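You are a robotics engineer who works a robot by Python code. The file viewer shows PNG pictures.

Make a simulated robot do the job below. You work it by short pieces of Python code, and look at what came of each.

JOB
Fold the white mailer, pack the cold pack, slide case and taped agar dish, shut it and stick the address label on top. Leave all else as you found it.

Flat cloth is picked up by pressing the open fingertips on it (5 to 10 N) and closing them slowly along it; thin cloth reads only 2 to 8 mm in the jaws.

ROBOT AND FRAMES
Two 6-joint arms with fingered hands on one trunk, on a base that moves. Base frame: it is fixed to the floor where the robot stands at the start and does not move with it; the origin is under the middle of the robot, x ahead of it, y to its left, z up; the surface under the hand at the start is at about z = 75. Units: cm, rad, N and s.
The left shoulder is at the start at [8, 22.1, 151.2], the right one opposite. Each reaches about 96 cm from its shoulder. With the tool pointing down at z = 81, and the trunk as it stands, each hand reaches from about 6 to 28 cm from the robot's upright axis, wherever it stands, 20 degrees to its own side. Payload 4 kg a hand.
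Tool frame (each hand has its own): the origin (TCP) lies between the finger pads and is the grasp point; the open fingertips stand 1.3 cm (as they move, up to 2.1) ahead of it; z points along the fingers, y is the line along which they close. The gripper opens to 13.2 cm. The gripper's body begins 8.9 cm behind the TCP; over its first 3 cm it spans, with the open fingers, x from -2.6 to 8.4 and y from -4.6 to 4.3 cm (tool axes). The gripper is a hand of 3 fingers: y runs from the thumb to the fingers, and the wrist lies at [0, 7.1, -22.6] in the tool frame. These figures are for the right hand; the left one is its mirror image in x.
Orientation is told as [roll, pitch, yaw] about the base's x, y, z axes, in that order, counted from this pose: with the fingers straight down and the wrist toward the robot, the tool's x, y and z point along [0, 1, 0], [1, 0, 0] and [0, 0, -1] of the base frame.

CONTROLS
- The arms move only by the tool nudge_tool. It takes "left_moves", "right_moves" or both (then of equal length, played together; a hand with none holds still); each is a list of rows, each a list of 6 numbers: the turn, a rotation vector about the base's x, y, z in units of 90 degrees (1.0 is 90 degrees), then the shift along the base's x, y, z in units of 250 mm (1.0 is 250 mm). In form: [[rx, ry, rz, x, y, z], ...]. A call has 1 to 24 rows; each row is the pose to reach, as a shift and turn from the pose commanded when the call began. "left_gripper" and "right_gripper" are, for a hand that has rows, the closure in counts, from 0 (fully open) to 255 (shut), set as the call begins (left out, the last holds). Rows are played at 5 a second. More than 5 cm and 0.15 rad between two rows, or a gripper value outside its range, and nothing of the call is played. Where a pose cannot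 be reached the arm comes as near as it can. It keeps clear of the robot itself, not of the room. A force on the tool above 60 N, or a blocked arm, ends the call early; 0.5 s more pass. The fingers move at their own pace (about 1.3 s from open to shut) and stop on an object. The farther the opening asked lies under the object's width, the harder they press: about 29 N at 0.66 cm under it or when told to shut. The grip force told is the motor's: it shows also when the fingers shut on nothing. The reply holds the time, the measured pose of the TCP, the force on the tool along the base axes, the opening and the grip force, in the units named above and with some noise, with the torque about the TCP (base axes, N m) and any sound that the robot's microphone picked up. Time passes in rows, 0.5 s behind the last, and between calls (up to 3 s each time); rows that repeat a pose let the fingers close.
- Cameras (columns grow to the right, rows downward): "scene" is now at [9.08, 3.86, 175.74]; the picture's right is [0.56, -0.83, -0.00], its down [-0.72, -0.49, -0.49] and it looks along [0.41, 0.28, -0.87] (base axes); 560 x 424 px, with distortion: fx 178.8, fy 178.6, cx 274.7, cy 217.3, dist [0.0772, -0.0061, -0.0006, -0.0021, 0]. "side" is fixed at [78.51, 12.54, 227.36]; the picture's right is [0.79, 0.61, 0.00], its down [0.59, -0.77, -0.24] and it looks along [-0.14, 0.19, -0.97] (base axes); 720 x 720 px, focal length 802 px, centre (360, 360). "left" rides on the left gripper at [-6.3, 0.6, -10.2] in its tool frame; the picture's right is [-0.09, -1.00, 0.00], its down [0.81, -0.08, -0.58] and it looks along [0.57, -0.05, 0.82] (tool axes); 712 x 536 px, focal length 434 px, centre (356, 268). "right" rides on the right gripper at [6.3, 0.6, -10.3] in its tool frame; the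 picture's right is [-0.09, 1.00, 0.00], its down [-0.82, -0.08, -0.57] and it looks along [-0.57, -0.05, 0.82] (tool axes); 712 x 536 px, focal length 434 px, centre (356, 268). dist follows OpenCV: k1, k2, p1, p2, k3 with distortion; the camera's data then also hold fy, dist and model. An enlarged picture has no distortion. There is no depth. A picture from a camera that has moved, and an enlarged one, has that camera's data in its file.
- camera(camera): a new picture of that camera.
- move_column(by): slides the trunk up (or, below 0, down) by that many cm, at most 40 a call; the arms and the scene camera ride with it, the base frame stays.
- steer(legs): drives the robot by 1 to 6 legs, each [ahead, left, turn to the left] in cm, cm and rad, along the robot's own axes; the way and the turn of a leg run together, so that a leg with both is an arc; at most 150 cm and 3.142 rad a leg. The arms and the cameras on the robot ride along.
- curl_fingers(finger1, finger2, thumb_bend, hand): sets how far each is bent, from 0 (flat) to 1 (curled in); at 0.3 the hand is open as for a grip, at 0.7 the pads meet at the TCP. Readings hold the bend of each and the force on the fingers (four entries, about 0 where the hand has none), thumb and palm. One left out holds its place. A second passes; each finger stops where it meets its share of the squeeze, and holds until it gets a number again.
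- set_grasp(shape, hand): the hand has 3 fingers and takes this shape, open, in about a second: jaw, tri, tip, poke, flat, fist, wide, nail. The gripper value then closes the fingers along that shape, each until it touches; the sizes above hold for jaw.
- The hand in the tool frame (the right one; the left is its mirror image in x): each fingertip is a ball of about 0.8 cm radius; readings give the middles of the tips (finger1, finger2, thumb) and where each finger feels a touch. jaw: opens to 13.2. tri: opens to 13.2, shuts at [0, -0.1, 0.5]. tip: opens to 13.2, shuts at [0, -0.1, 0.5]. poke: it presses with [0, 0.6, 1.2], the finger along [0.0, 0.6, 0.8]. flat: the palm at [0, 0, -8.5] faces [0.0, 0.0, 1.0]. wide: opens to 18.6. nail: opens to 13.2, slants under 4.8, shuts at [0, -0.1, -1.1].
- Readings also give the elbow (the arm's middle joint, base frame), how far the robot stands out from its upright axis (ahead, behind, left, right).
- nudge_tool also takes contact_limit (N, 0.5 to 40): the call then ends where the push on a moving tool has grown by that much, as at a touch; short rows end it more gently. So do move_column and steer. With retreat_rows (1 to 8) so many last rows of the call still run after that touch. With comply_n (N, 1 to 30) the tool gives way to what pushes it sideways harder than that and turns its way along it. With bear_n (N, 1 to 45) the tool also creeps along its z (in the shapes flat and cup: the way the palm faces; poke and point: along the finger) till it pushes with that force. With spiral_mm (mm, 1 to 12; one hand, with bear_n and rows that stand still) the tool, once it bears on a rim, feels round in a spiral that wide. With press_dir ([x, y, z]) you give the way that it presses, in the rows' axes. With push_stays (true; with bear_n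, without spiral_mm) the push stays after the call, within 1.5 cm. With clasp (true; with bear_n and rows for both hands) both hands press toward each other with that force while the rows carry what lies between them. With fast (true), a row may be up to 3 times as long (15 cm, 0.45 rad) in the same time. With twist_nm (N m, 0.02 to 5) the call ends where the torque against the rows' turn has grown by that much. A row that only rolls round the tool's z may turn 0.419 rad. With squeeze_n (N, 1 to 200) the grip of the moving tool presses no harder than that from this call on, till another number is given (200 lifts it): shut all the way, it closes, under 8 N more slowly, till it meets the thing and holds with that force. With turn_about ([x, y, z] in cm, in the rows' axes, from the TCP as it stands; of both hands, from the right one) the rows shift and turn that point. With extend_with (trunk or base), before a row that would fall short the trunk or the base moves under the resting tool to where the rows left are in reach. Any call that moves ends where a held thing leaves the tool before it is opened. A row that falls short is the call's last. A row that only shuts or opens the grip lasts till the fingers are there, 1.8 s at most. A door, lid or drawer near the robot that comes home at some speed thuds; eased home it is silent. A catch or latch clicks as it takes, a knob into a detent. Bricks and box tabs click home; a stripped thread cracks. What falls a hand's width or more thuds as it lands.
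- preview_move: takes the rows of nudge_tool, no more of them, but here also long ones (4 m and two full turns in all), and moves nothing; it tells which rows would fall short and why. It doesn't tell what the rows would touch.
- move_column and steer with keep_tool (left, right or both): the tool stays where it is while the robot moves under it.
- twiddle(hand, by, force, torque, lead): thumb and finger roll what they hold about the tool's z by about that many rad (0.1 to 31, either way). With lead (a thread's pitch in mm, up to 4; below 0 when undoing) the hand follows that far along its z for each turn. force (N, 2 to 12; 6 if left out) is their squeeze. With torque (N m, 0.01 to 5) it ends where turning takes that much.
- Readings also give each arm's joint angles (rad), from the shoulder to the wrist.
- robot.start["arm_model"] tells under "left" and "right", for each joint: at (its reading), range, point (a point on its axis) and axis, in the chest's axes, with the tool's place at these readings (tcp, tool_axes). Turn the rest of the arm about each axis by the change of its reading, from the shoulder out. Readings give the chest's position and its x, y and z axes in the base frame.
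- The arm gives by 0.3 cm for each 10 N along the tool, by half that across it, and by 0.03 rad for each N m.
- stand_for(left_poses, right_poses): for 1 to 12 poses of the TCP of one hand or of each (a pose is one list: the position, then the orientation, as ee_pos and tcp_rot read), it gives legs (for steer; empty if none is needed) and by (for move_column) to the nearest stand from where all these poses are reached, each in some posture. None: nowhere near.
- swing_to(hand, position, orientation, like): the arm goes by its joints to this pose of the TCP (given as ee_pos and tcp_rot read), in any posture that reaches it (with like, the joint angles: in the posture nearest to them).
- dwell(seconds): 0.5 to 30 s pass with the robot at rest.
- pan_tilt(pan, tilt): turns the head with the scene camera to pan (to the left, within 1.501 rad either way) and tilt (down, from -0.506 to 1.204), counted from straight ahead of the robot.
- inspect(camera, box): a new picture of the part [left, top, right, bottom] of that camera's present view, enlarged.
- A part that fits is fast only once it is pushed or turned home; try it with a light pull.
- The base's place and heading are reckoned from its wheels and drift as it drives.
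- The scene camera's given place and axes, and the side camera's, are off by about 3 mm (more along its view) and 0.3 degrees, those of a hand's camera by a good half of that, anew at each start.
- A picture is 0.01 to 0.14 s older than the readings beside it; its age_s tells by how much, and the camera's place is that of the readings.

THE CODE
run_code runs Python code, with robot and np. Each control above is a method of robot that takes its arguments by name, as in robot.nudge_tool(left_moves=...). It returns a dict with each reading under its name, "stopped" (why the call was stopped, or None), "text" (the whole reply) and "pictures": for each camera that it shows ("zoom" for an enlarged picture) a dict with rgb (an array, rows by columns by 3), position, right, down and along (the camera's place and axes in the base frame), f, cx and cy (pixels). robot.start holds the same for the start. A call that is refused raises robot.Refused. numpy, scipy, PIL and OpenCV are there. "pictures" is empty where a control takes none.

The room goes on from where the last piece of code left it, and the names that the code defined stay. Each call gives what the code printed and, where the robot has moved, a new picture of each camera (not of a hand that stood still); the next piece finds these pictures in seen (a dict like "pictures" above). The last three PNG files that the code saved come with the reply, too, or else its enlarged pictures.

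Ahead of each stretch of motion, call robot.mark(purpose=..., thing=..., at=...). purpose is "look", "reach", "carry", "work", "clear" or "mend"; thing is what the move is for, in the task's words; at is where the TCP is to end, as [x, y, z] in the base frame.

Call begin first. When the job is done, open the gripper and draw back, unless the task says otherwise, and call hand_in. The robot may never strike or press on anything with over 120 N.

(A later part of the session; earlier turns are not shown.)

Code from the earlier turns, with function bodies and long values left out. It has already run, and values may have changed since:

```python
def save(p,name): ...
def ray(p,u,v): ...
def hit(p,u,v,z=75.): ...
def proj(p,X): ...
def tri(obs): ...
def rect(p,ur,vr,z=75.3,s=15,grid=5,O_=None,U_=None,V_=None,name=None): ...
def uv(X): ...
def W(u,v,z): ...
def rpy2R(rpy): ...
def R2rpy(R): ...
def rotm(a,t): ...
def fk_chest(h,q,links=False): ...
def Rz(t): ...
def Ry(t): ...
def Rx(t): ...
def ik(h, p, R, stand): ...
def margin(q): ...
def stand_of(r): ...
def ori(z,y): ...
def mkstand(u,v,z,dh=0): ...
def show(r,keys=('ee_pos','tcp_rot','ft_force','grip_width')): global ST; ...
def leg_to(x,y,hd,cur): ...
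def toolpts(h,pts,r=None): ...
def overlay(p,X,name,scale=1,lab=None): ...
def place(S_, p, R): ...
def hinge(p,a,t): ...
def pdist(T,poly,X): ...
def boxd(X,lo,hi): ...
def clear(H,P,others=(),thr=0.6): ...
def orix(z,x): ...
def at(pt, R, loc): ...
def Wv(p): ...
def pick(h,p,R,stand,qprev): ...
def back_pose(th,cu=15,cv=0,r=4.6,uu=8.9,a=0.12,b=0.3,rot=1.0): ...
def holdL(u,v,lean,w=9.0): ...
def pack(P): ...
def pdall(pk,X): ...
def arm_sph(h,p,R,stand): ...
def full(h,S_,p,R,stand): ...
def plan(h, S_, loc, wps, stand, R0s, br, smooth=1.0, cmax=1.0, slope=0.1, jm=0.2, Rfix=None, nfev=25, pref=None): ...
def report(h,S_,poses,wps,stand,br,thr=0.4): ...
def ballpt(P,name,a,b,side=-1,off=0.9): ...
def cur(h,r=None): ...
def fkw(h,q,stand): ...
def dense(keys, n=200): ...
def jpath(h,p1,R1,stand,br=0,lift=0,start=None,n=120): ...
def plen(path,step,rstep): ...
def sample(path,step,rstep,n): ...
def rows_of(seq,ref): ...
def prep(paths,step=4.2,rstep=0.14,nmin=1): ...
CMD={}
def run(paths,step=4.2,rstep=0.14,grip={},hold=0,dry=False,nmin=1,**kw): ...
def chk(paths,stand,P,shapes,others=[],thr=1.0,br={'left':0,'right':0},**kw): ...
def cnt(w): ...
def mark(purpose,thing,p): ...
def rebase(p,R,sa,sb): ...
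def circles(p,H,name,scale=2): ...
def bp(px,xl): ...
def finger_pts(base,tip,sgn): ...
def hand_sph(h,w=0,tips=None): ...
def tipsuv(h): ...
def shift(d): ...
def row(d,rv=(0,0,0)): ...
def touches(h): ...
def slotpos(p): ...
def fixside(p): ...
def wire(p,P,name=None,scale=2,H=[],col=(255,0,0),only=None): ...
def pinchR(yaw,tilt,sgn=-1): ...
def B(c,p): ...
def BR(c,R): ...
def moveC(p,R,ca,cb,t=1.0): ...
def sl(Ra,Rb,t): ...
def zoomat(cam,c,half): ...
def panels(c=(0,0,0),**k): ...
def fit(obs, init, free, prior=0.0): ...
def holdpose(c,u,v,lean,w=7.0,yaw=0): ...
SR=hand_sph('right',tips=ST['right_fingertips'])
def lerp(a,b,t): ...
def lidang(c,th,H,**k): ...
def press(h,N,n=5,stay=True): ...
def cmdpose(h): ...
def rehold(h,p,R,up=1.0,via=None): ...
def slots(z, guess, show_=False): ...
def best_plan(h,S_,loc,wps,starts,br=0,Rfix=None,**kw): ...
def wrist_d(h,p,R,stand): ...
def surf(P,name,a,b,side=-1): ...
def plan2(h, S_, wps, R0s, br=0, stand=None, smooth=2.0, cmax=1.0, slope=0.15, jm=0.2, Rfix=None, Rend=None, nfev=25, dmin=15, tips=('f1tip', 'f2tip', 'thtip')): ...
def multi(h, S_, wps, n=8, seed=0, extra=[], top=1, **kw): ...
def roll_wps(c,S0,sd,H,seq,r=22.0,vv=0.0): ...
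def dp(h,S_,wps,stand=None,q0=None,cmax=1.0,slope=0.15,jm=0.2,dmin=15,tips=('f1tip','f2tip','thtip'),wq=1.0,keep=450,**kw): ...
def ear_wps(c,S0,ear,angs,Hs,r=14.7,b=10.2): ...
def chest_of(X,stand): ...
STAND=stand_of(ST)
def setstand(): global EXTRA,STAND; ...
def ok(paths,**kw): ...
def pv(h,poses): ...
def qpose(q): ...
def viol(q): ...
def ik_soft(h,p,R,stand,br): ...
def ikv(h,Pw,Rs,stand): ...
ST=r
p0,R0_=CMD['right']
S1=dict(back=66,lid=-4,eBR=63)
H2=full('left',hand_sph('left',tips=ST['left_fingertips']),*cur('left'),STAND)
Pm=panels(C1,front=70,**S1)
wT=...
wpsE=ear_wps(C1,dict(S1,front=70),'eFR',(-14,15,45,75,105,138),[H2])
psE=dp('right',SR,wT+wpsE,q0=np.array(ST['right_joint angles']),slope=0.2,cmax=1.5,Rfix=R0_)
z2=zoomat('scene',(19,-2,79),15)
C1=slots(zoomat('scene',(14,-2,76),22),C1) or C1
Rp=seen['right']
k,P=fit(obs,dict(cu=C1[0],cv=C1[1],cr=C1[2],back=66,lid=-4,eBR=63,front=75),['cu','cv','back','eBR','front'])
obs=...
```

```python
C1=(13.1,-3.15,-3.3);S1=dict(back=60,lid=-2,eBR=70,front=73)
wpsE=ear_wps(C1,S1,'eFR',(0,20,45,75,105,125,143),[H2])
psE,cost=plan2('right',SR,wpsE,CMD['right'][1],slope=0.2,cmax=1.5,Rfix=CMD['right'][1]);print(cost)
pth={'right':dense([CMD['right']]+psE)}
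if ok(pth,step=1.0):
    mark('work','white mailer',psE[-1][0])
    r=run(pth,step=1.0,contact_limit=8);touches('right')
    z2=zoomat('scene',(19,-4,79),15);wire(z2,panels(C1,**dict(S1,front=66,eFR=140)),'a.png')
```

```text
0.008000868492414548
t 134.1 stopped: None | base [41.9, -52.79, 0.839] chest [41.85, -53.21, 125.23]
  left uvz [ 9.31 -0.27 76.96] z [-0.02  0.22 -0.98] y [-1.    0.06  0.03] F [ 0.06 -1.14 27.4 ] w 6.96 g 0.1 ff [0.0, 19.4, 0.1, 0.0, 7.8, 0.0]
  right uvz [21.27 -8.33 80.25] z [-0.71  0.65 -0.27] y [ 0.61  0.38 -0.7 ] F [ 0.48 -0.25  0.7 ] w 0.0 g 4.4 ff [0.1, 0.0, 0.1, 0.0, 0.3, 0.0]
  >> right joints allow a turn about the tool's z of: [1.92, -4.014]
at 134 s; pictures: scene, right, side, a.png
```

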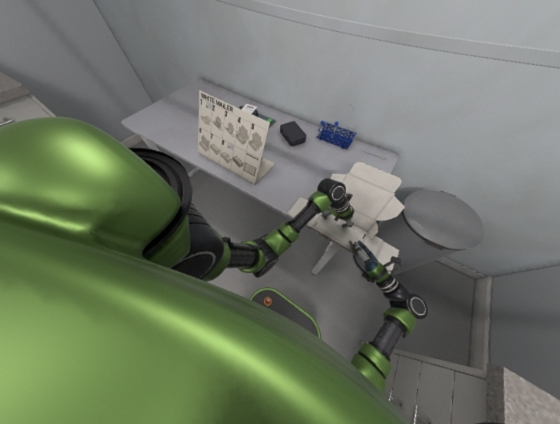

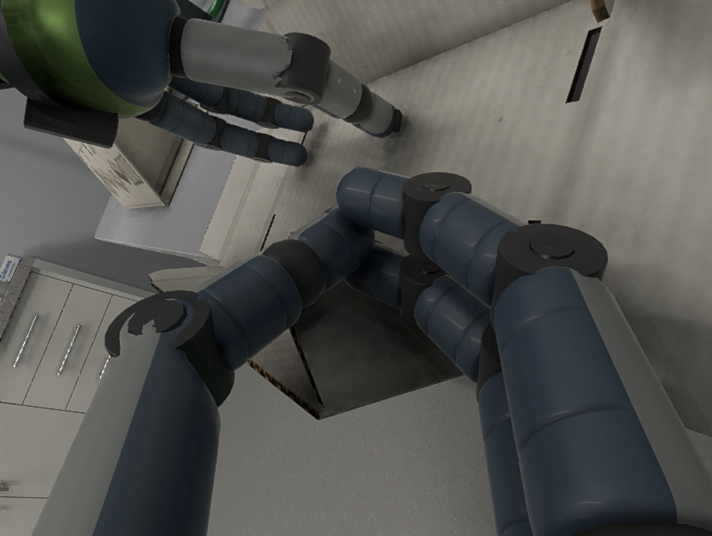

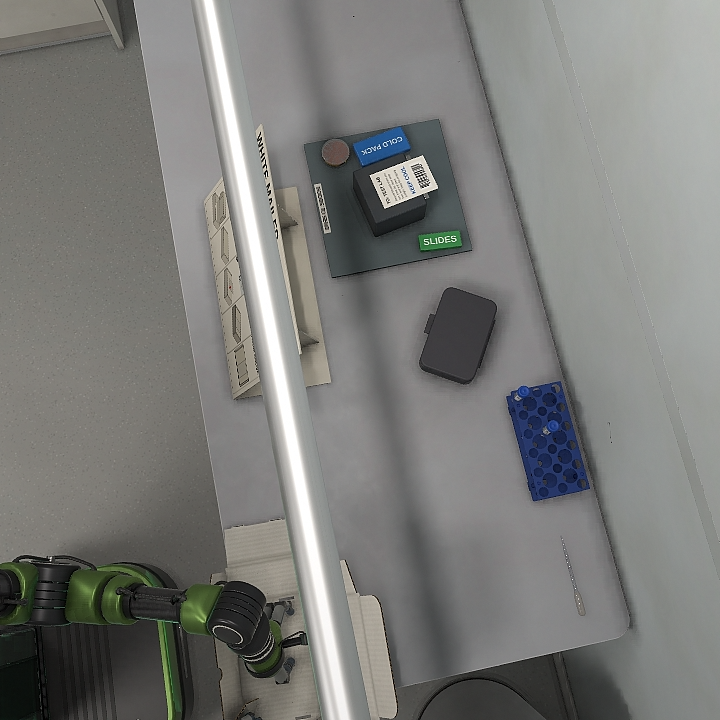

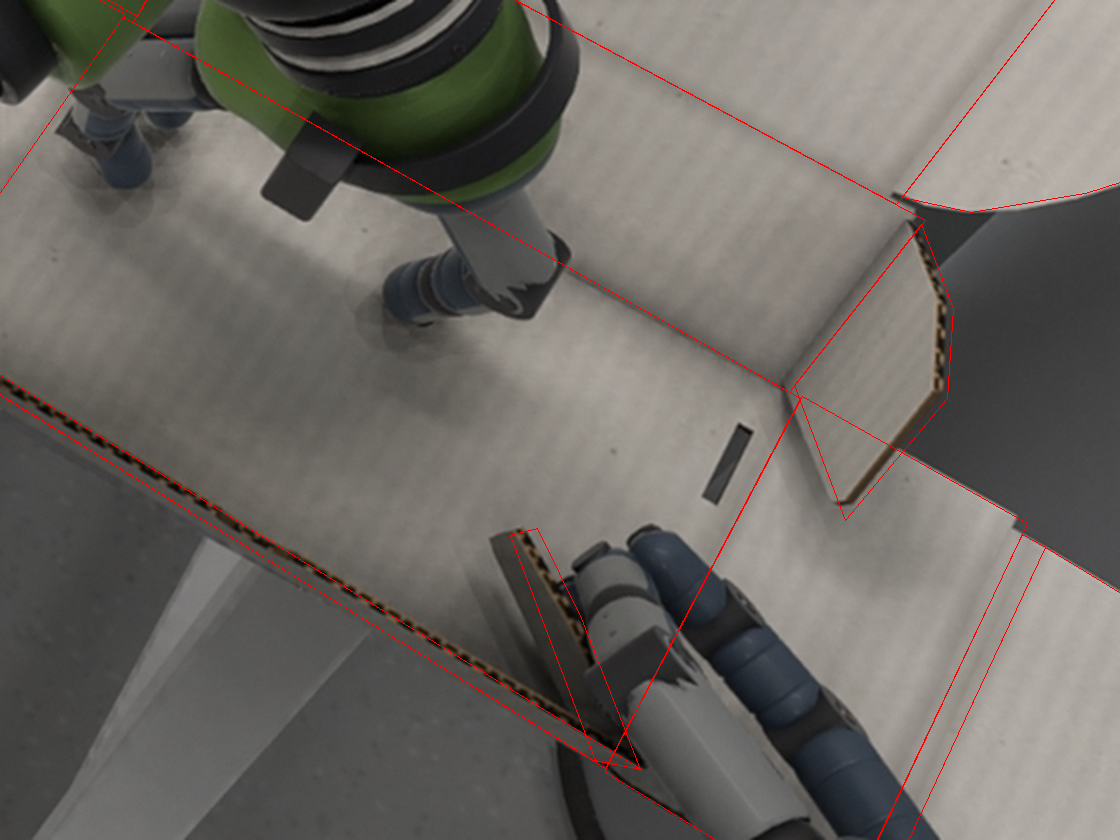

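```python
C1=(12.95,-3.15,-3.3);S2=dict(back=60,lid=-2,eBR=70,front=72,eFR=72)
def roll_wps(c,S0,sd,H,seq,r=22.2,vv=0.0):
    s=1 if sd=='R' else -1;wps=[]
    for o,i in seq:
        k=dict(S0);k['o'+sd]=o;k['i'+sd]=i
        for e in('eB','eF'): k[e+sd]=max(k[e+sd],min(o+3,90))
        pt=surf(panels(c,**k),'i'+sd,s*r,vv);k['o'+sd]=max(o,0);wps.append((pt,panels(c,**k),H))
    return wps
P2_=panels(C1,**S2)
wT=[(surf(panels(C1,**dict(S2,eFR=100)),'eFR',14.7,-10.2),panels(C1,**dict(S2,eFR=100)),[H2]),(surf(panels(C1,**dict(S2,eFR=55)),'eFR',14.7,-10.2),P2_,[H2])]
wT+=[((B(C1,p),None),P2_,[H2]) for p in ((19.5,-8.5,78.6),(22.5,-9.8,75.3),(22.5,-8,72.3))]
seqR=[(-10,0),(10,0),(35,3),(60,6),(86,10),(91,40),(91,70)]
wpsR=roll_wps(C1,S2,'R',[H2],seqR,vv=-1.5)
psR=dp('right',SR,wT+wpsR,q0=np.array(ST['right_joint angles']),slope=0.2,cmax=1.2,Rfix=CMD['right'][1]);report('right',SR,psR,wT+wpsR,STAND,0)
print(ok({'right':dense([cur('right')]+psR)},step=2))
chk({'right':dense([cur('right')]+psR[:6])},STAND,{n:v for n,v in P2_.items() if n!='eFR'},{'right':SR},[H2],thr=1.0,step=0.7)
```

```text
dp 1.94 refined 1.04
[24.56 -7.64 80.19] z [-0.73  0.63 -0.25] y [ 0.32 -0.   -0.95] q [ 0.29 -0.19  1.62  2.04 -1.41  1.11] D55 {'f2tip-eFR': 0.1}
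[26.91 -9.45 79.64] z [-0.72  0.66 -0.23] y [ 0.13 -0.19 -0.97] q [ 0.36 -0.26  1.64  2.13 -1.32  1.27] D54 {}
[ 32.24 -13.02  78.78] z [-0.73  0.68 -0.11] y [-0.11 -0.27 -0.96] q [ 0.57 -0.29  1.56  2.22 -1.44  1.45] D56 {}
[ 35.18 -14.5   75.44] z [-0.71  0.7  -0.02] y [-0.31 -0.34 -0.89] q [ 0.67 -0.26  1.38  2.29 -1.49  1.53] D60 {}
[ 35.31 -12.68  72.41] z [-0.73  0.68  0.02] y [-0.4  -0.41 -0.82] q [ 0.63 -0.16  1.17  2.35 -1.48  1.56] D64 {}
[34.98 -6.12 71.9 ] z [-0.76  0.65  0.04] y [-0.46 -0.49 -0.74] q [ 0.49 -0.01  0.99  2.43 -1.37  1.58] D67 {}
[35.56 -6.15 75.5 ] z [-0.76  0.65  0.07] y [-0.52 -0.54 -0.66] q [ 0.5  -0.08  1.2   2.41 -1.23  1.77] D64 {'f2tip-iR': 0.0, 'th-iR': 0.3}
[34.43 -6.06 80.52] z [-0.79  0.61  0.01] y [-0.47 -0.6  -0.65] q [ 0.49 -0.15  1.48  2.26 -1.08  1.98] D58 {'f2tip-iR': 0.0}
[31.11 -5.83 84.64] z [-0.83  0.55 -0.06] y [-0.39 -0.67 -0.63] q [ 0.42 -0.19  1.69  2.08 -0.95  2.18] D53 {'f2tip-iR': 0.2}
[25.75 -5.48 86.89] z [-0.87  0.48 -0.15] y [-0.3  -0.74 -0.6 ] q [ 0.28 -0.2   1.83  1.9  -0.83  2.34] D50 {'f2tip-iR': 0.3}
[22.17 -5.23 86.72] z [-0.89  0.39 -0.24] y [-0.2  -0.79 -0.58] q [ 0.19 -0.17  1.86  1.72 -0.81  2.47] D49 {'f1tip-iR': 0.2}
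[20.27 -5.08 85.65] z [-0.89  0.3  -0.33] y [-0.09 -0.84 -0.54] q [ 0.15 -0.13  1.86  1.56 -0.85  2.59] D49 {'f1-iR': 0.3, 'f1tip-iR': 0.1}
True
n 42 margin {'right': 0.43} maxdq {'right': 0.08} {'r:f1-oR': (0.8, 7), 'r:f1-sR': (0.8, 7), 'r:f1-iR': (0.8, 7), 'r:th-iR': (0.8, 34)}
at 134 s; pictures: scene, side
```

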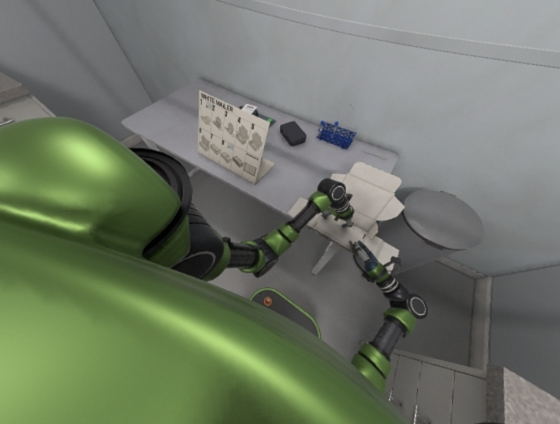

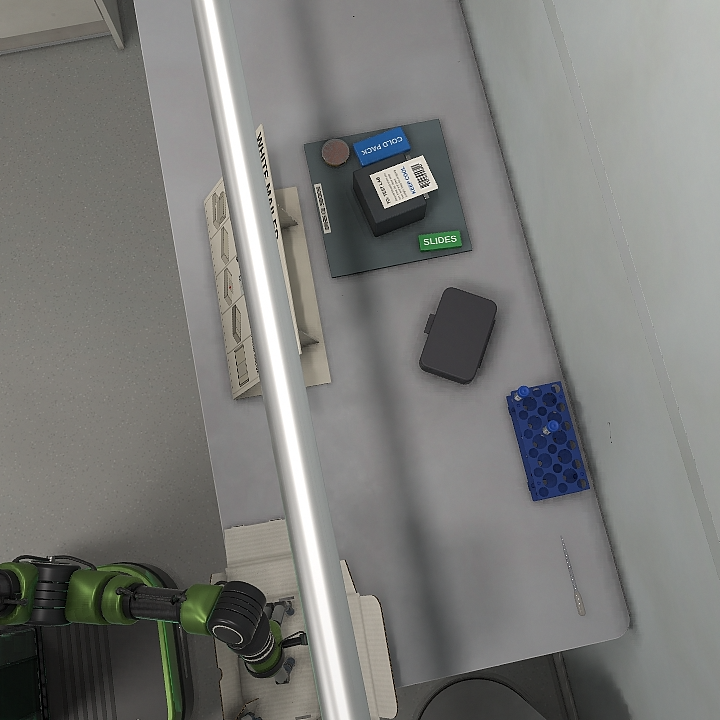

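```python
seqR=[(-10,0),(10,0),(35,2),(60,3),(82,4),(100,5)]
wpsR=roll_wps(C1,S2,'R',[H2],seqR,vv=-1.5,r=21.5)
ps2,cost=plan2('right',SR,wpsR,[k[1] for k in psR[5:11]],slope=0.2,Rfix=psR[5][1]);print(cost)
k1=[CMD['right']]+psR[:5]+[ps2[0]]
mark('reach','white mailer',ps2[0][0])
r=run({'right':dense(k1)},step=2.6)
z1=zoomat('scene',(24,-4,79),18);wire(z1,P2_,'b.png')
mark('work','white mailer',ps2[-1][0])
r=run({'right':dense([CMD['right']]+ps2[1:5])},step=1.7);touches('right')
z2=zoomat('scene',(21,-3,81),16);wire(z2,panels(C1,**dict(S2,oR=82,iR=4,eBR=85,eFR=85)),'a.png')
```

```text
0.040788026064622625
t 137.9 stopped: None | base [41.9, -52.79, 0.839] chest [41.88, -53.21, 125.23]
  left uvz [ 9.34 -0.27 76.98] z [-0.02  0.22 -0.98] y [-1.    0.06  0.03] F [-0.43 -1.03 27.3 ] w 6.97 g 0.0 ff [0.1, 19.4, 0.0, 0.0, 8.2, 0.1]
  right uvz [34.23 -6.1  71.86] z [-0.76  0.64  0.12] y [-0.53 -0.51 -0.68] F [ 0.8   0.29 -0.7 ] w 0.0 g 8.8 ff [0.0, 0.1, 0.1, 0.0, 0.0, 0.0]
  >> right joints allow a turn about the tool's z of: [1.047, -0.698]
t 140.8 stopped: None | base [41.9, -52.79, 0.839] chest [41.85, -53.22, 125.23]
  left uvz [ 9.35 -0.28 77.01] z [-0.01  0.22 -0.98] y [-1.    0.06  0.03] F [ 0.17 -0.51 28.4 ] w 7.04 g 0.0 ff [0.0, 18.5, 0.0, 0.0, 9.3, 0.0]
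  right uvz [26.9  -5.67 85.81] z [-0.78  0.61  0.12] y [-0.52 -0.54 -0.67] F [ 1.97  0.77 -0.2 ] w 0.0 g 8.8 ff [0.0, 0.1, 0.1, 0.1, 0.1, 0.1]
  >> right joints allow a turn about the tool's z of: [0.698, -5.411]
at 141 s; pictures: scene, right, side, b.png, a.png
```

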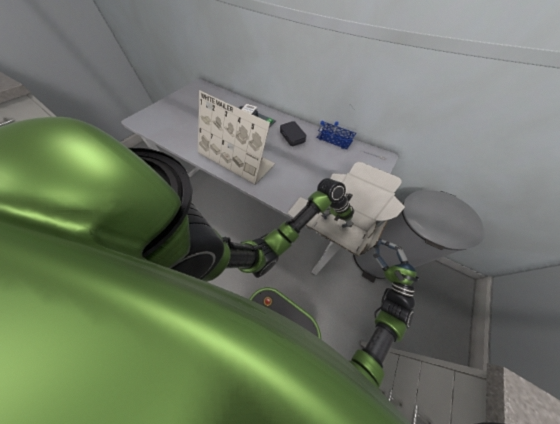

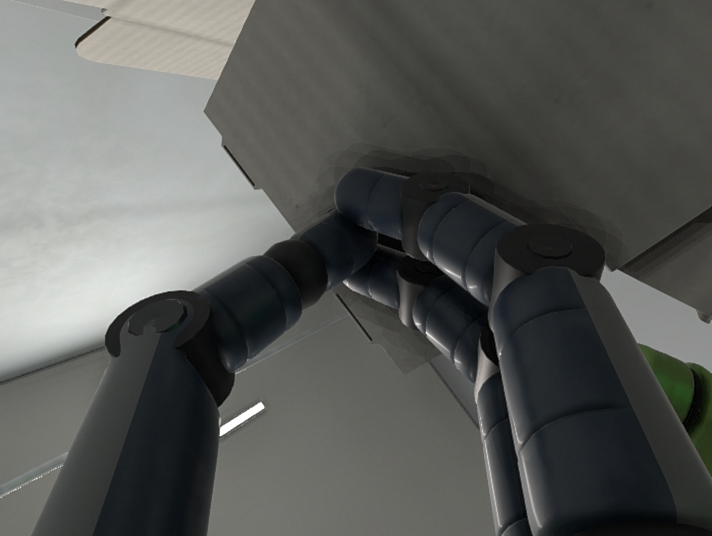

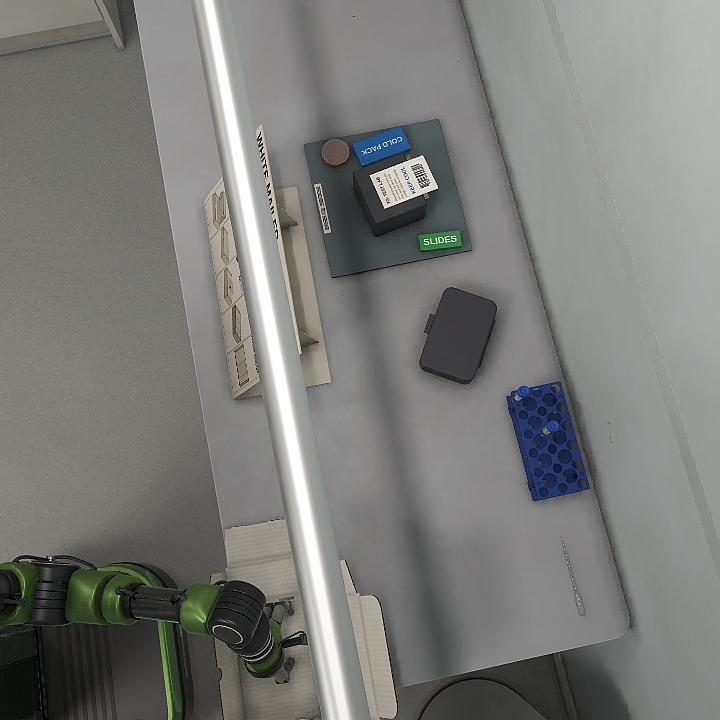

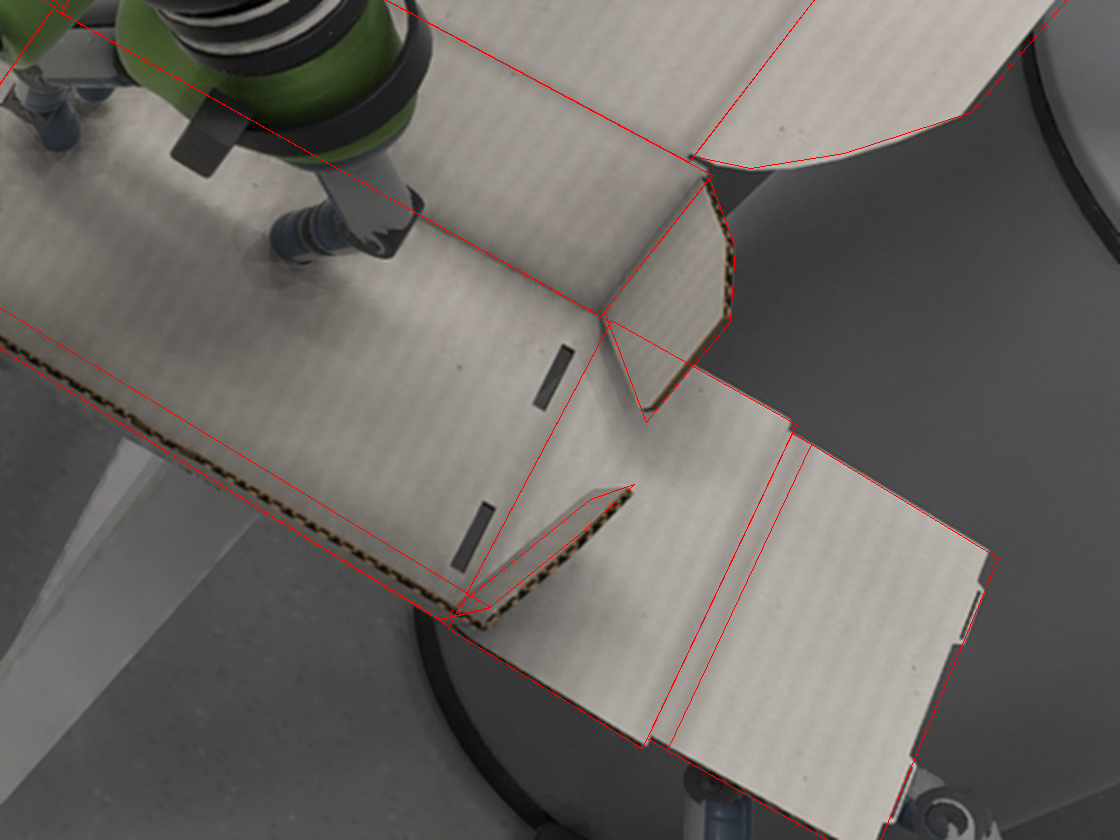

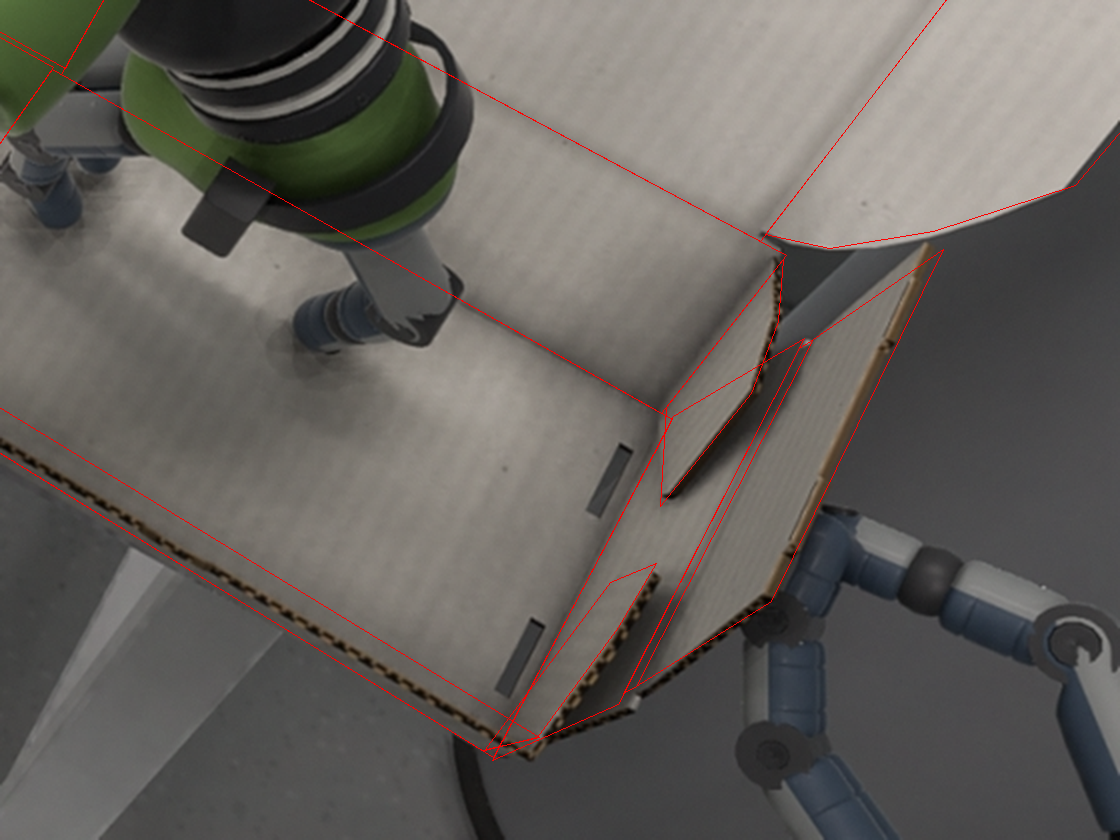

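```python
import inspect as _i, time
r=robot.camera(camera='scene'); save(r['pictures']['scene']['rgb'],'sc.png') if False else None
```

```text
at 143 s; pictures: none, as the robot has not moved
```

```python
from PIL import Image
z=zoomat('scene',(10,0,78),24); Image.fromarray(z['rgb']).save('a.png')
z2=zoomat('side',(10,0,78),28); Image.fromarray(z2['rgb']).save('b.png')
r=robot.camera(camera='right'); Image.fromarray(r['pictures']['right']['rgb']).save('c.png')
print(ST.keys())
print(C1); 
for k in ['STAND','SCO','ZT','O']: print(k, globals()[k])
P=panels(C1); print(P.keys()); print(P['base'])
```

```text
dict_keys(['stopped', 'text', 'clock', 'left_ee_pos', 'left_tcp_rot', 'left_ft_force', 'left_still pressing with', 'left_moment', 'left_grip_width', 'left_grip_force', 'left_shape', 'left_bend', 'left_finger forces', 'left_fingertips', 'left_touch', 'left_joint angles', 'left_elbow', 'right_ee_pos', 'right_tcp_rot', 'right_ft_force', 'right_moment', 'right_grip_width', 'right_grip_force', 'right_shape', 'right_bend', 'right_finger forces', 'right_fingertips', 'right_joint angles', 'right_elbow', "right joints allow a turn about the tool's z of", 'trunk travel left (down, up)', 'robot x, y, heading', 'stands out', 'chest position', 'chest axes', 'head pan, tilt', 'pictures'])
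(12.95, -3.15, -3.3)
STAND (42.0, -53.05, 0.839, 125.11)
SCO [-0.5  0.3  0. ]
ZT 75.15
O [70.73 -1.69  0.  ]
dict_keys(['base', 'front', 'back', 'lid', 'tuck', 'eFR', 'eBR', 'oR', 'sR', 'iR', 'dR', 'eFL', 'eBL', 'oL', 'sL', 'iL', 'dL'])
(array([[ 1.  ,  0.06,  0.  , 12.95],
       [-0.06,  1.  ,  0.  , -3.15],
       [ 0.  ,  0.  ,  1.  , 75.25],
       [ 0.  ,  0.  ,  0.  ,  1.  ]]), array([[-10.85,  -6.7 ],
       [ 10.85,  -6.7 ],
       [ 10.85,   6.7 ],
       [-10.85,   6.7 ]]))
at 146 s; pictures: a.png, b.png, c.png
```

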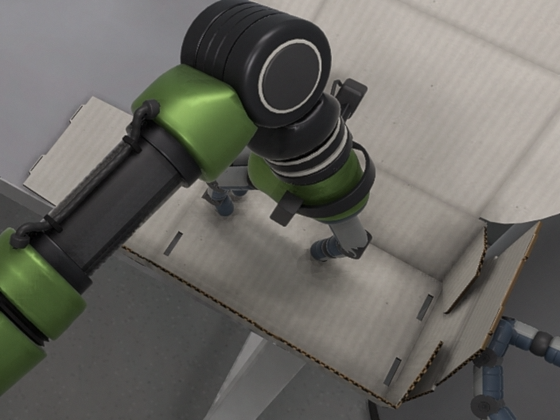

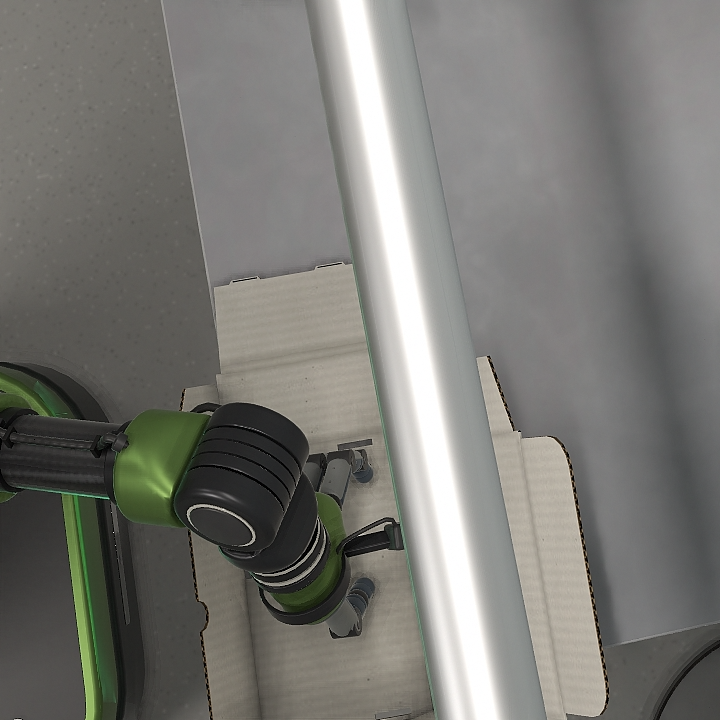

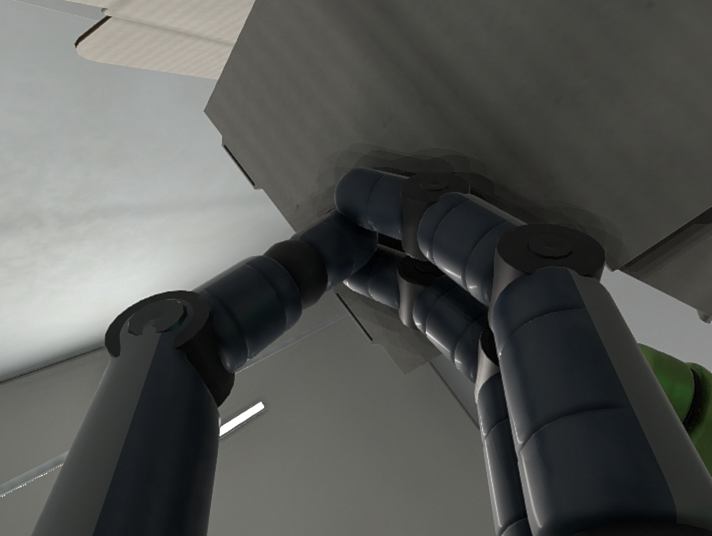

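```python
s=_i.getsource(dp)
p0=robot.start['pictures']['left']; Image.fromarray(np.asarray(p0['rgb']).astype(np.uint8)).resize((1068,804)).save('a.png')
r=robot.camera(camera='left'); Image.fromarray(r['pictures']['left']['rgb']).resize((1068,804)).save('b.png')
z=zoomat('scene',(9,0,82),11); Image.fromarray(z['rgb']).resize((1120,848)).save('c.png')
print(robot.start['left_fingertips'], robot.start['left_bend'])
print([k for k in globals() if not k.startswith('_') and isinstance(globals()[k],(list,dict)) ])
```

```text
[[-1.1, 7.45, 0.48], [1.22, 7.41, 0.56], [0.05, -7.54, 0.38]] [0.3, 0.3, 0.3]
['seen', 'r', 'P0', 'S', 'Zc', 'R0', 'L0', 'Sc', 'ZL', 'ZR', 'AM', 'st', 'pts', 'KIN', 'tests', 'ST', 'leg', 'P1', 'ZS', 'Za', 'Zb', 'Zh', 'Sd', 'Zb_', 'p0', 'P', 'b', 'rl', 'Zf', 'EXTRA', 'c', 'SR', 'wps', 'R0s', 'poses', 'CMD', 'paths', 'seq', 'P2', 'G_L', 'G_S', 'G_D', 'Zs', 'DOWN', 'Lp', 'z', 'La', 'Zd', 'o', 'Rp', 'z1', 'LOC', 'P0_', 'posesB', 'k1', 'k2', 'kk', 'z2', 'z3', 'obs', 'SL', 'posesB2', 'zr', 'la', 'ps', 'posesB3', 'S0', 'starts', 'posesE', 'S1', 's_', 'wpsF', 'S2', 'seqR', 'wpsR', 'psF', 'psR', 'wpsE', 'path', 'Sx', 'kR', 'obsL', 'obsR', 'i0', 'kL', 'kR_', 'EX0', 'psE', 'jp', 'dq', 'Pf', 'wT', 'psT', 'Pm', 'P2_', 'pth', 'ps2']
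at 148 s; pictures: a.png, b.png, c.png
```

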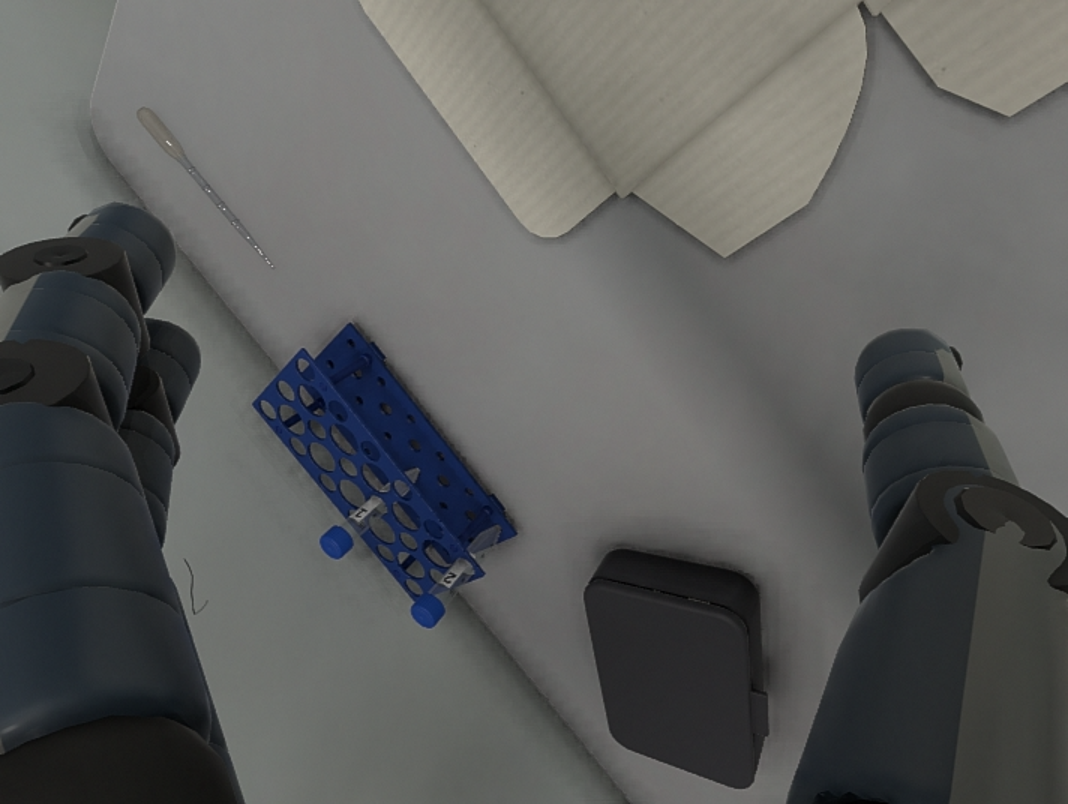

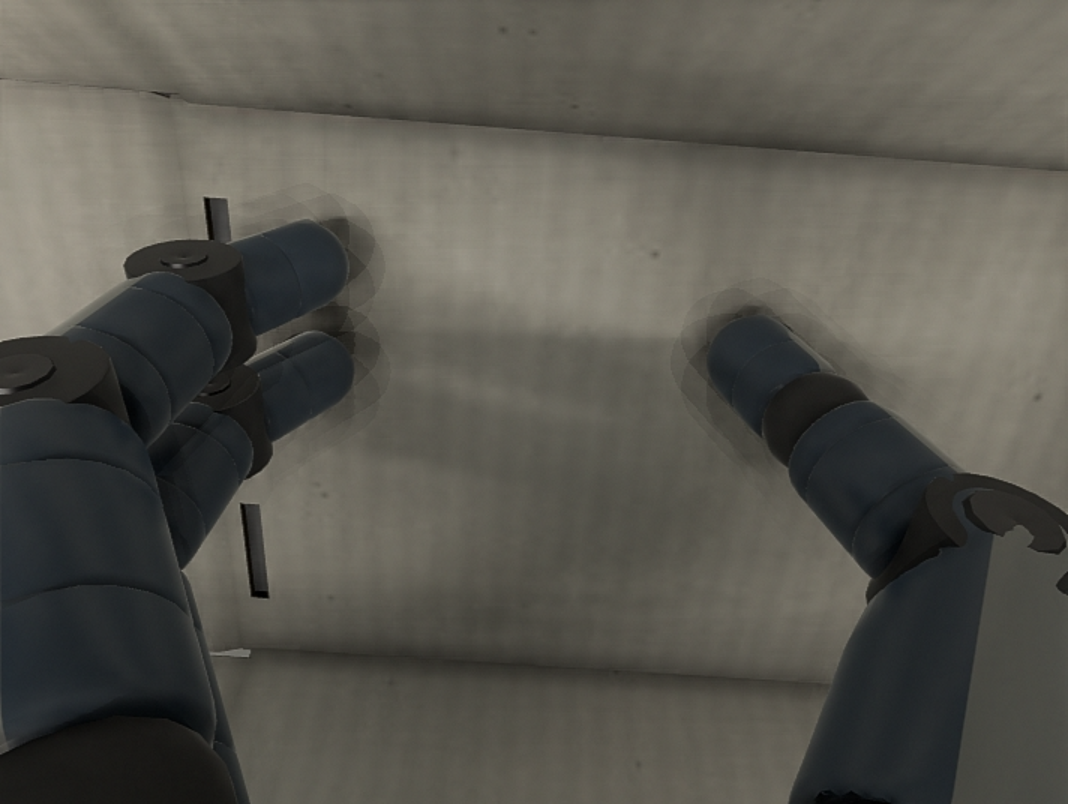

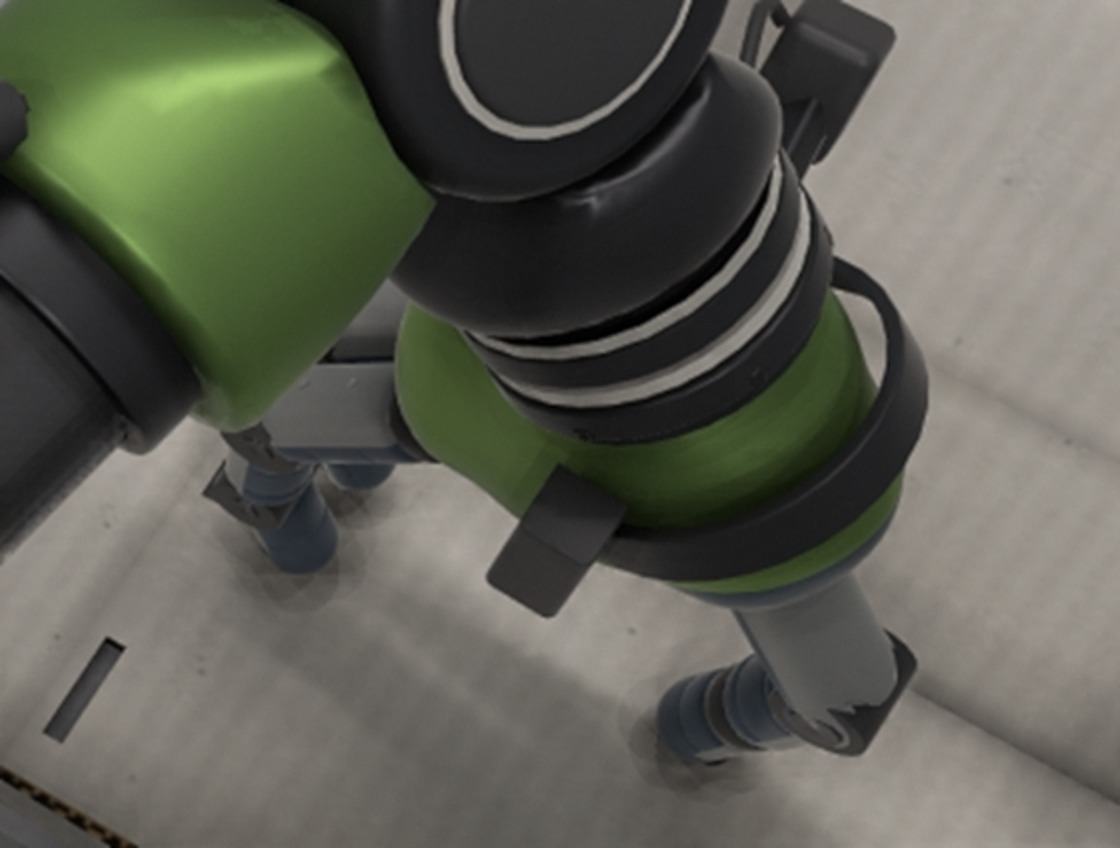

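```python
cpos=np.array([-6.3,0.6,-10.2]);cr=np.array([-0.09,-1,0]);cd=np.array([0.81,-0.08,-0.58]);ca=np.array([0.57,-0.05,0.82])
def bp(px,py,x,s=1.5):
    d=ca+cr*(px/s-356)/434+cd*(py/s-268)/434; t=(x-cpos[0])/d[0]; return cpos+t*d
print('open: tip',bp(123,255,-1.17),'dist',bp(60,258,-2.2),'mid',bp(10,375,-2.35),'thumb mid',bp(1005,517,-1.2),'thumb dist',bp(925,420,-0.2),'thumb tip',bp(908,380,0))
print('7cm: tip',bp(305,262,-1.17),'dist',bp(185,258,-2.2),'mid',bp(18,372,-2.35),'thumb mid',bp(1003,515,-1.2),'thumb dist',bp(815,420,-0.2),'thumb tip',bp(755,360,0))
for w in (13.2,7):
    print([ (s[1].round(1).tolist(),s[2]) for s in hand_sph('left',w) if s[0].startswith('f1')])
```

```text
open: tip [-1.17  7.53  0.79] dist [-2.2   6.85 -1.68] mid [-2.35  5.52 -4.72] thumb mid [-1.2  -5.6  -4.55] thumb dist [-0.2  -6.8  -1.09] thumb tip [ 0.   -7.38  0.57]
7cm: tip [-1.17  4.43  1.14] dist [-2.2   5.3  -1.35] mid [-2.35  5.48 -4.66] thumb mid [-1.2  -5.59 -4.52] thumb dist [-0.2  -4.73 -1.34] thumb tip [ 0.   -4.37  0.89]
[([-1.2, 3.1, -9.3], 1.0), ([-1.2, 3.8, -8.2], 1.0), ([-1.2, 4.5, -7.2], 1.0), ([-1.2, 5.3, -6.1], 1.0), ([-1.2, 6.0, -5.1], 1.1), ([-1.2, 6.3, -4.0], 0.95), ([-1.2, 6.5, -3.1], 0.95), ([-1.2, 6.7, -2.2], 0.92), ([-1.2, 7.0, -1.3], 0.85), ([-1.2, 7.2, -0.4], 0.82), ([-1.2, 7.4, 0.5], 0.8)]
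[([-1.2, 3.1, -9.3], 1.0), ([-1.2, 3.8, -8.2], 1.0), ([-1.2, 4.5, -7.2], 1.0), ([-1.2, 5.2, -6.1], 1.0), ([-1.2, 5.9, -5.1], 1.1), ([-1.2, 5.6, -4.0], 0.95), ([-1.2, 5.4, -3.1], 0.95), ([-1.2, 5.1, -2.2], 0.92), ([-1.2, 4.9, -1.3], 0.85), ([-1.2, 4.6, -0.4], 0.82), ([-1.2, 4.4, 0.5], 0.8)]
at 148 s; pictures: none, as the robot has not moved
```

```python
def tips_w(h,w):
    m=1 if h=='right' else -1;y=w/2+0.85;z=0.47 if y<=7.45 else -9.3+np.sqrt(10.68**2-(y-3.1)**2)
    return [[1.17*m,y,z],[-1.17*m,y,z],[0,-y-0.05,z-0.05]]
def HS(h,w): return hand_sph(h,tips=tips_w(h,w)) if w>0 else hand_sph(h,0)
def qi(h,p,R,stand=None,br=0):
    stand=STAND if stand is None else stand
    q,D,el=ik_soft(h,Wv(p),R,stand,br);return 'q %s m %.2f D %.0f wd %.0f'%(q[[0,1,3,4,5,6]],margin(q),D,wrist_d(h,p,R,stand))
c=C1
print('now R',ST['right_joint angles'],' L',ST['left_joint angles'])
for ys in (1,-1):
    for lean in (0,15,25):
        l=np.radians(lean);R=BR(c,ori((0,np.sin(l),-np.cos(l)),(ys,0,0)))
        for pt in ((2.5,2,77),(28,0,84),(17,0,87),(10.5,0,78)):
            print('R y',ys,'lean',lean,pt,qi('right',B(c,pt),R))
for ys in (1,-1):
    for t in (12,28,35):
        l=np.radians(t);R=BR(c,ori((np.cos(l),0,-np.sin(l)),(0,ys,0)))
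        for pt in ((-16,0,79),(-8,0,79)):
            print('L y',ys,'tilt',t,pt,qi('left',B(c,pt),R))
```

```text
now R [0.236, -0.236, 0.0, 1.639, 2.506, -0.902, 1.791]  L [-0.26, 0.262, 0.0, 1.689, 0.607, -1.578, 1.834]
R y 1 lean 0 (2.5, 2, 77) q [-0.25  0.36  1.56  0.67 -1.66  2.01] m 0.35 D 56 wd 50
R y 1 lean 0 (28, 0, 84) q [ 0.27  0.36  1.78  0.84 -2.14  1.8 ] m -0.13 D 51 wd 48
R y 1 lean 0 (17, 0, 87) q [ 0.04  0.36  1.87  0.82 -2.06  2.03] m -0.06 D 49 wd 46
R y 1 lean 0 (10.5, 0, 78) q [-0.1   0.27  1.71  0.72 -1.8   1.94] m 0.20 D 53 wd 47
R y 1 lean 15 (2.5, 2, 77) q [-0.29  0.21  1.75  0.58 -1.49  1.89] m 0.52 D 52 wd 45
R y 1 lean 15 (28, 0, 84) q [ 0.31  0.21  1.97  0.83 -1.99  1.63] m 0.02 D 46 wd 42
R y 1 lean 15 (17, 0, 87) q [ 0.04  0.22  2.06  0.76 -1.91  1.86] m 0.10 D 44 wd 40
R y 1 lean 15 (10.5, 0, 78) q [-0.12  0.12  1.9   0.65 -1.62  1.8 ] m 0.38 D 48 wd 41
R y 1 lean 25 (2.5, 2, 77) q [-0.32  0.11  1.84  0.53 -1.33  1.8 ] m 0.67 D 50 wd 41
R y 1 lean 25 (28, 0, 84) q [ 0.33  0.11  2.06  0.84 -1.87  1.49] m 0.14 D 44 wd 38
R y 1 lean 25 (17, 0, 87) q [ 0.04  0.11  2.16  0.72 -1.77  1.74] m 0.23 D 41 wd 37
R y 1 lean 25 (10.5, 0, 78) q [-0.13  0.02  1.98  0.63 -1.47  1.68] m 0.54 D 46 wd 37
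R y -1 lean 0 (2.5, 2, 77) q [-0.5   0.52  1.31 -0.7  -2.1  -1.32] m -0.10 D 62 wd 56
R y -1 lean 0 (28, 0, 84) q [-0.03  0.32  1.83 -0.81 -2.04 -1.93] m -0.03 D 50 wd 46
R y -1 lean 0 (17, 0, 87) q [-0.26  0.41  1.8  -0.88 -2.22 -1.83] m -0.21 D 51 wd 48
R y -1 lean 0 (10.5, 0, 78) q [-0.38  0.37  1.57 -0.76 -2.12 -1.51] m -0.11 D 56 wd 51
R y -1 lean 15 (2.5, 2, 77) q [-0.55  0.37  1.51 -0.79 -2.   -1.19] m 0.01 D 57 wd 51
R y -1 lean 15 (28, 0, 84) q [-0.04  0.18  2.01 -0.76 -1.88 -1.76] m 0.13 D 45 wd 40
R y -1 lean 15 (17, 0, 87) q [-0.3   0.27  1.98 -0.88 -2.07 -1.66] m -0.07 D 46 wd 43
R y -1 lean 15 (10.5, 0, 78) q [-0.43  0.23  1.75 -0.81 -1.98 -1.35] m 0.03 D 52 wd 45
R y -1 lean 25 (2.5, 2, 77) q [-0.6   0.29  1.6  -0.85 -1.91 -1.07] m 0.10 D 55 wd 48
R y -1 lean 25 (28, 0, 84) q [-0.04  0.07  2.1  -0.75 -1.74 -1.63] m 0.27 D 42 wd 37
R y -1 lean 25 (17, 0, 87) q [-0.33  0.17  2.08 -0.89 -1.96 -1.52] m 0.05 D 43 wd 39
R y -1 lean 25 (10.5, 0, 78) q [-0.47  0.14  1.83 -0.86 -1.87 -1.21] m 0.13 D 50 wd 42
L y 1 tilt 12 (-16, 0, 79) q [ 0.28  0.68  0.55  0.87 -2.41 -0.61] m -0.40 D 71 wd 58
L y 1 tilt 12 (-8, 0, 79) q [ 0.14  0.57  0.75  1.07 -2.35 -0.4 ] m -0.34 D 69 wd 56
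L y 1 tilt 28 (-16, 0, 79) q [ 0.24  0.56  0.95  0.86 -2.47 -0.3 ] m -0.46 D 67 wd 57
L y 1 tilt 28 (-8, 0, 79) q [ 0.1   0.5   1.05  1.   -2.38 -0.12] m -0.37 D 66 wd 55
L y 1 tilt 35 (-16, 0, 79) q [ 0.22  0.53  1.06  0.81 -2.48 -0.21] m -0.48 D 66 wd 57
L y 1 tilt 35 (-8, 0, 79) q [ 0.08  0.48  1.14  0.94 -2.39 -0.03] m -0.39 D 64 wd 55
L y -1 tilt 12 (-16, 0, 79) q [ 0.37  0.18  1.35  1.42 -1.27  3.01] m -0.00 D 61 wd 44
L y -1 tilt 12 (-8, 0, 79) q [ 0.2   0.1   1.44  1.4  -1.1   3.06] m -0.06 D 59 wd 42
L y -1 tilt 28 (-16, 0, 79) q [ 0.33  0.14  1.56  1.13 -1.26  3.09] m -0.09 D 56 wd 44
L y -1 tilt 28 (-8, 0, 79) q [ 0.15  0.08  1.64  1.07 -1.1  -3.09] m -0.09 D 55 wd 41
L y -1 tilt 35 (-16, 0, 79) q [ 0.3   0.13  1.64  1.   -1.26  3.12] m -0.12 D 54 wd 43
L y -1 tilt 35 (-8, 0, 79) q [ 0.11  0.08  1.71  0.92 -1.12 -3.04] m -0.04 D 53 wd 41
at 148 s; pictures: none, as the robot has not moved
```

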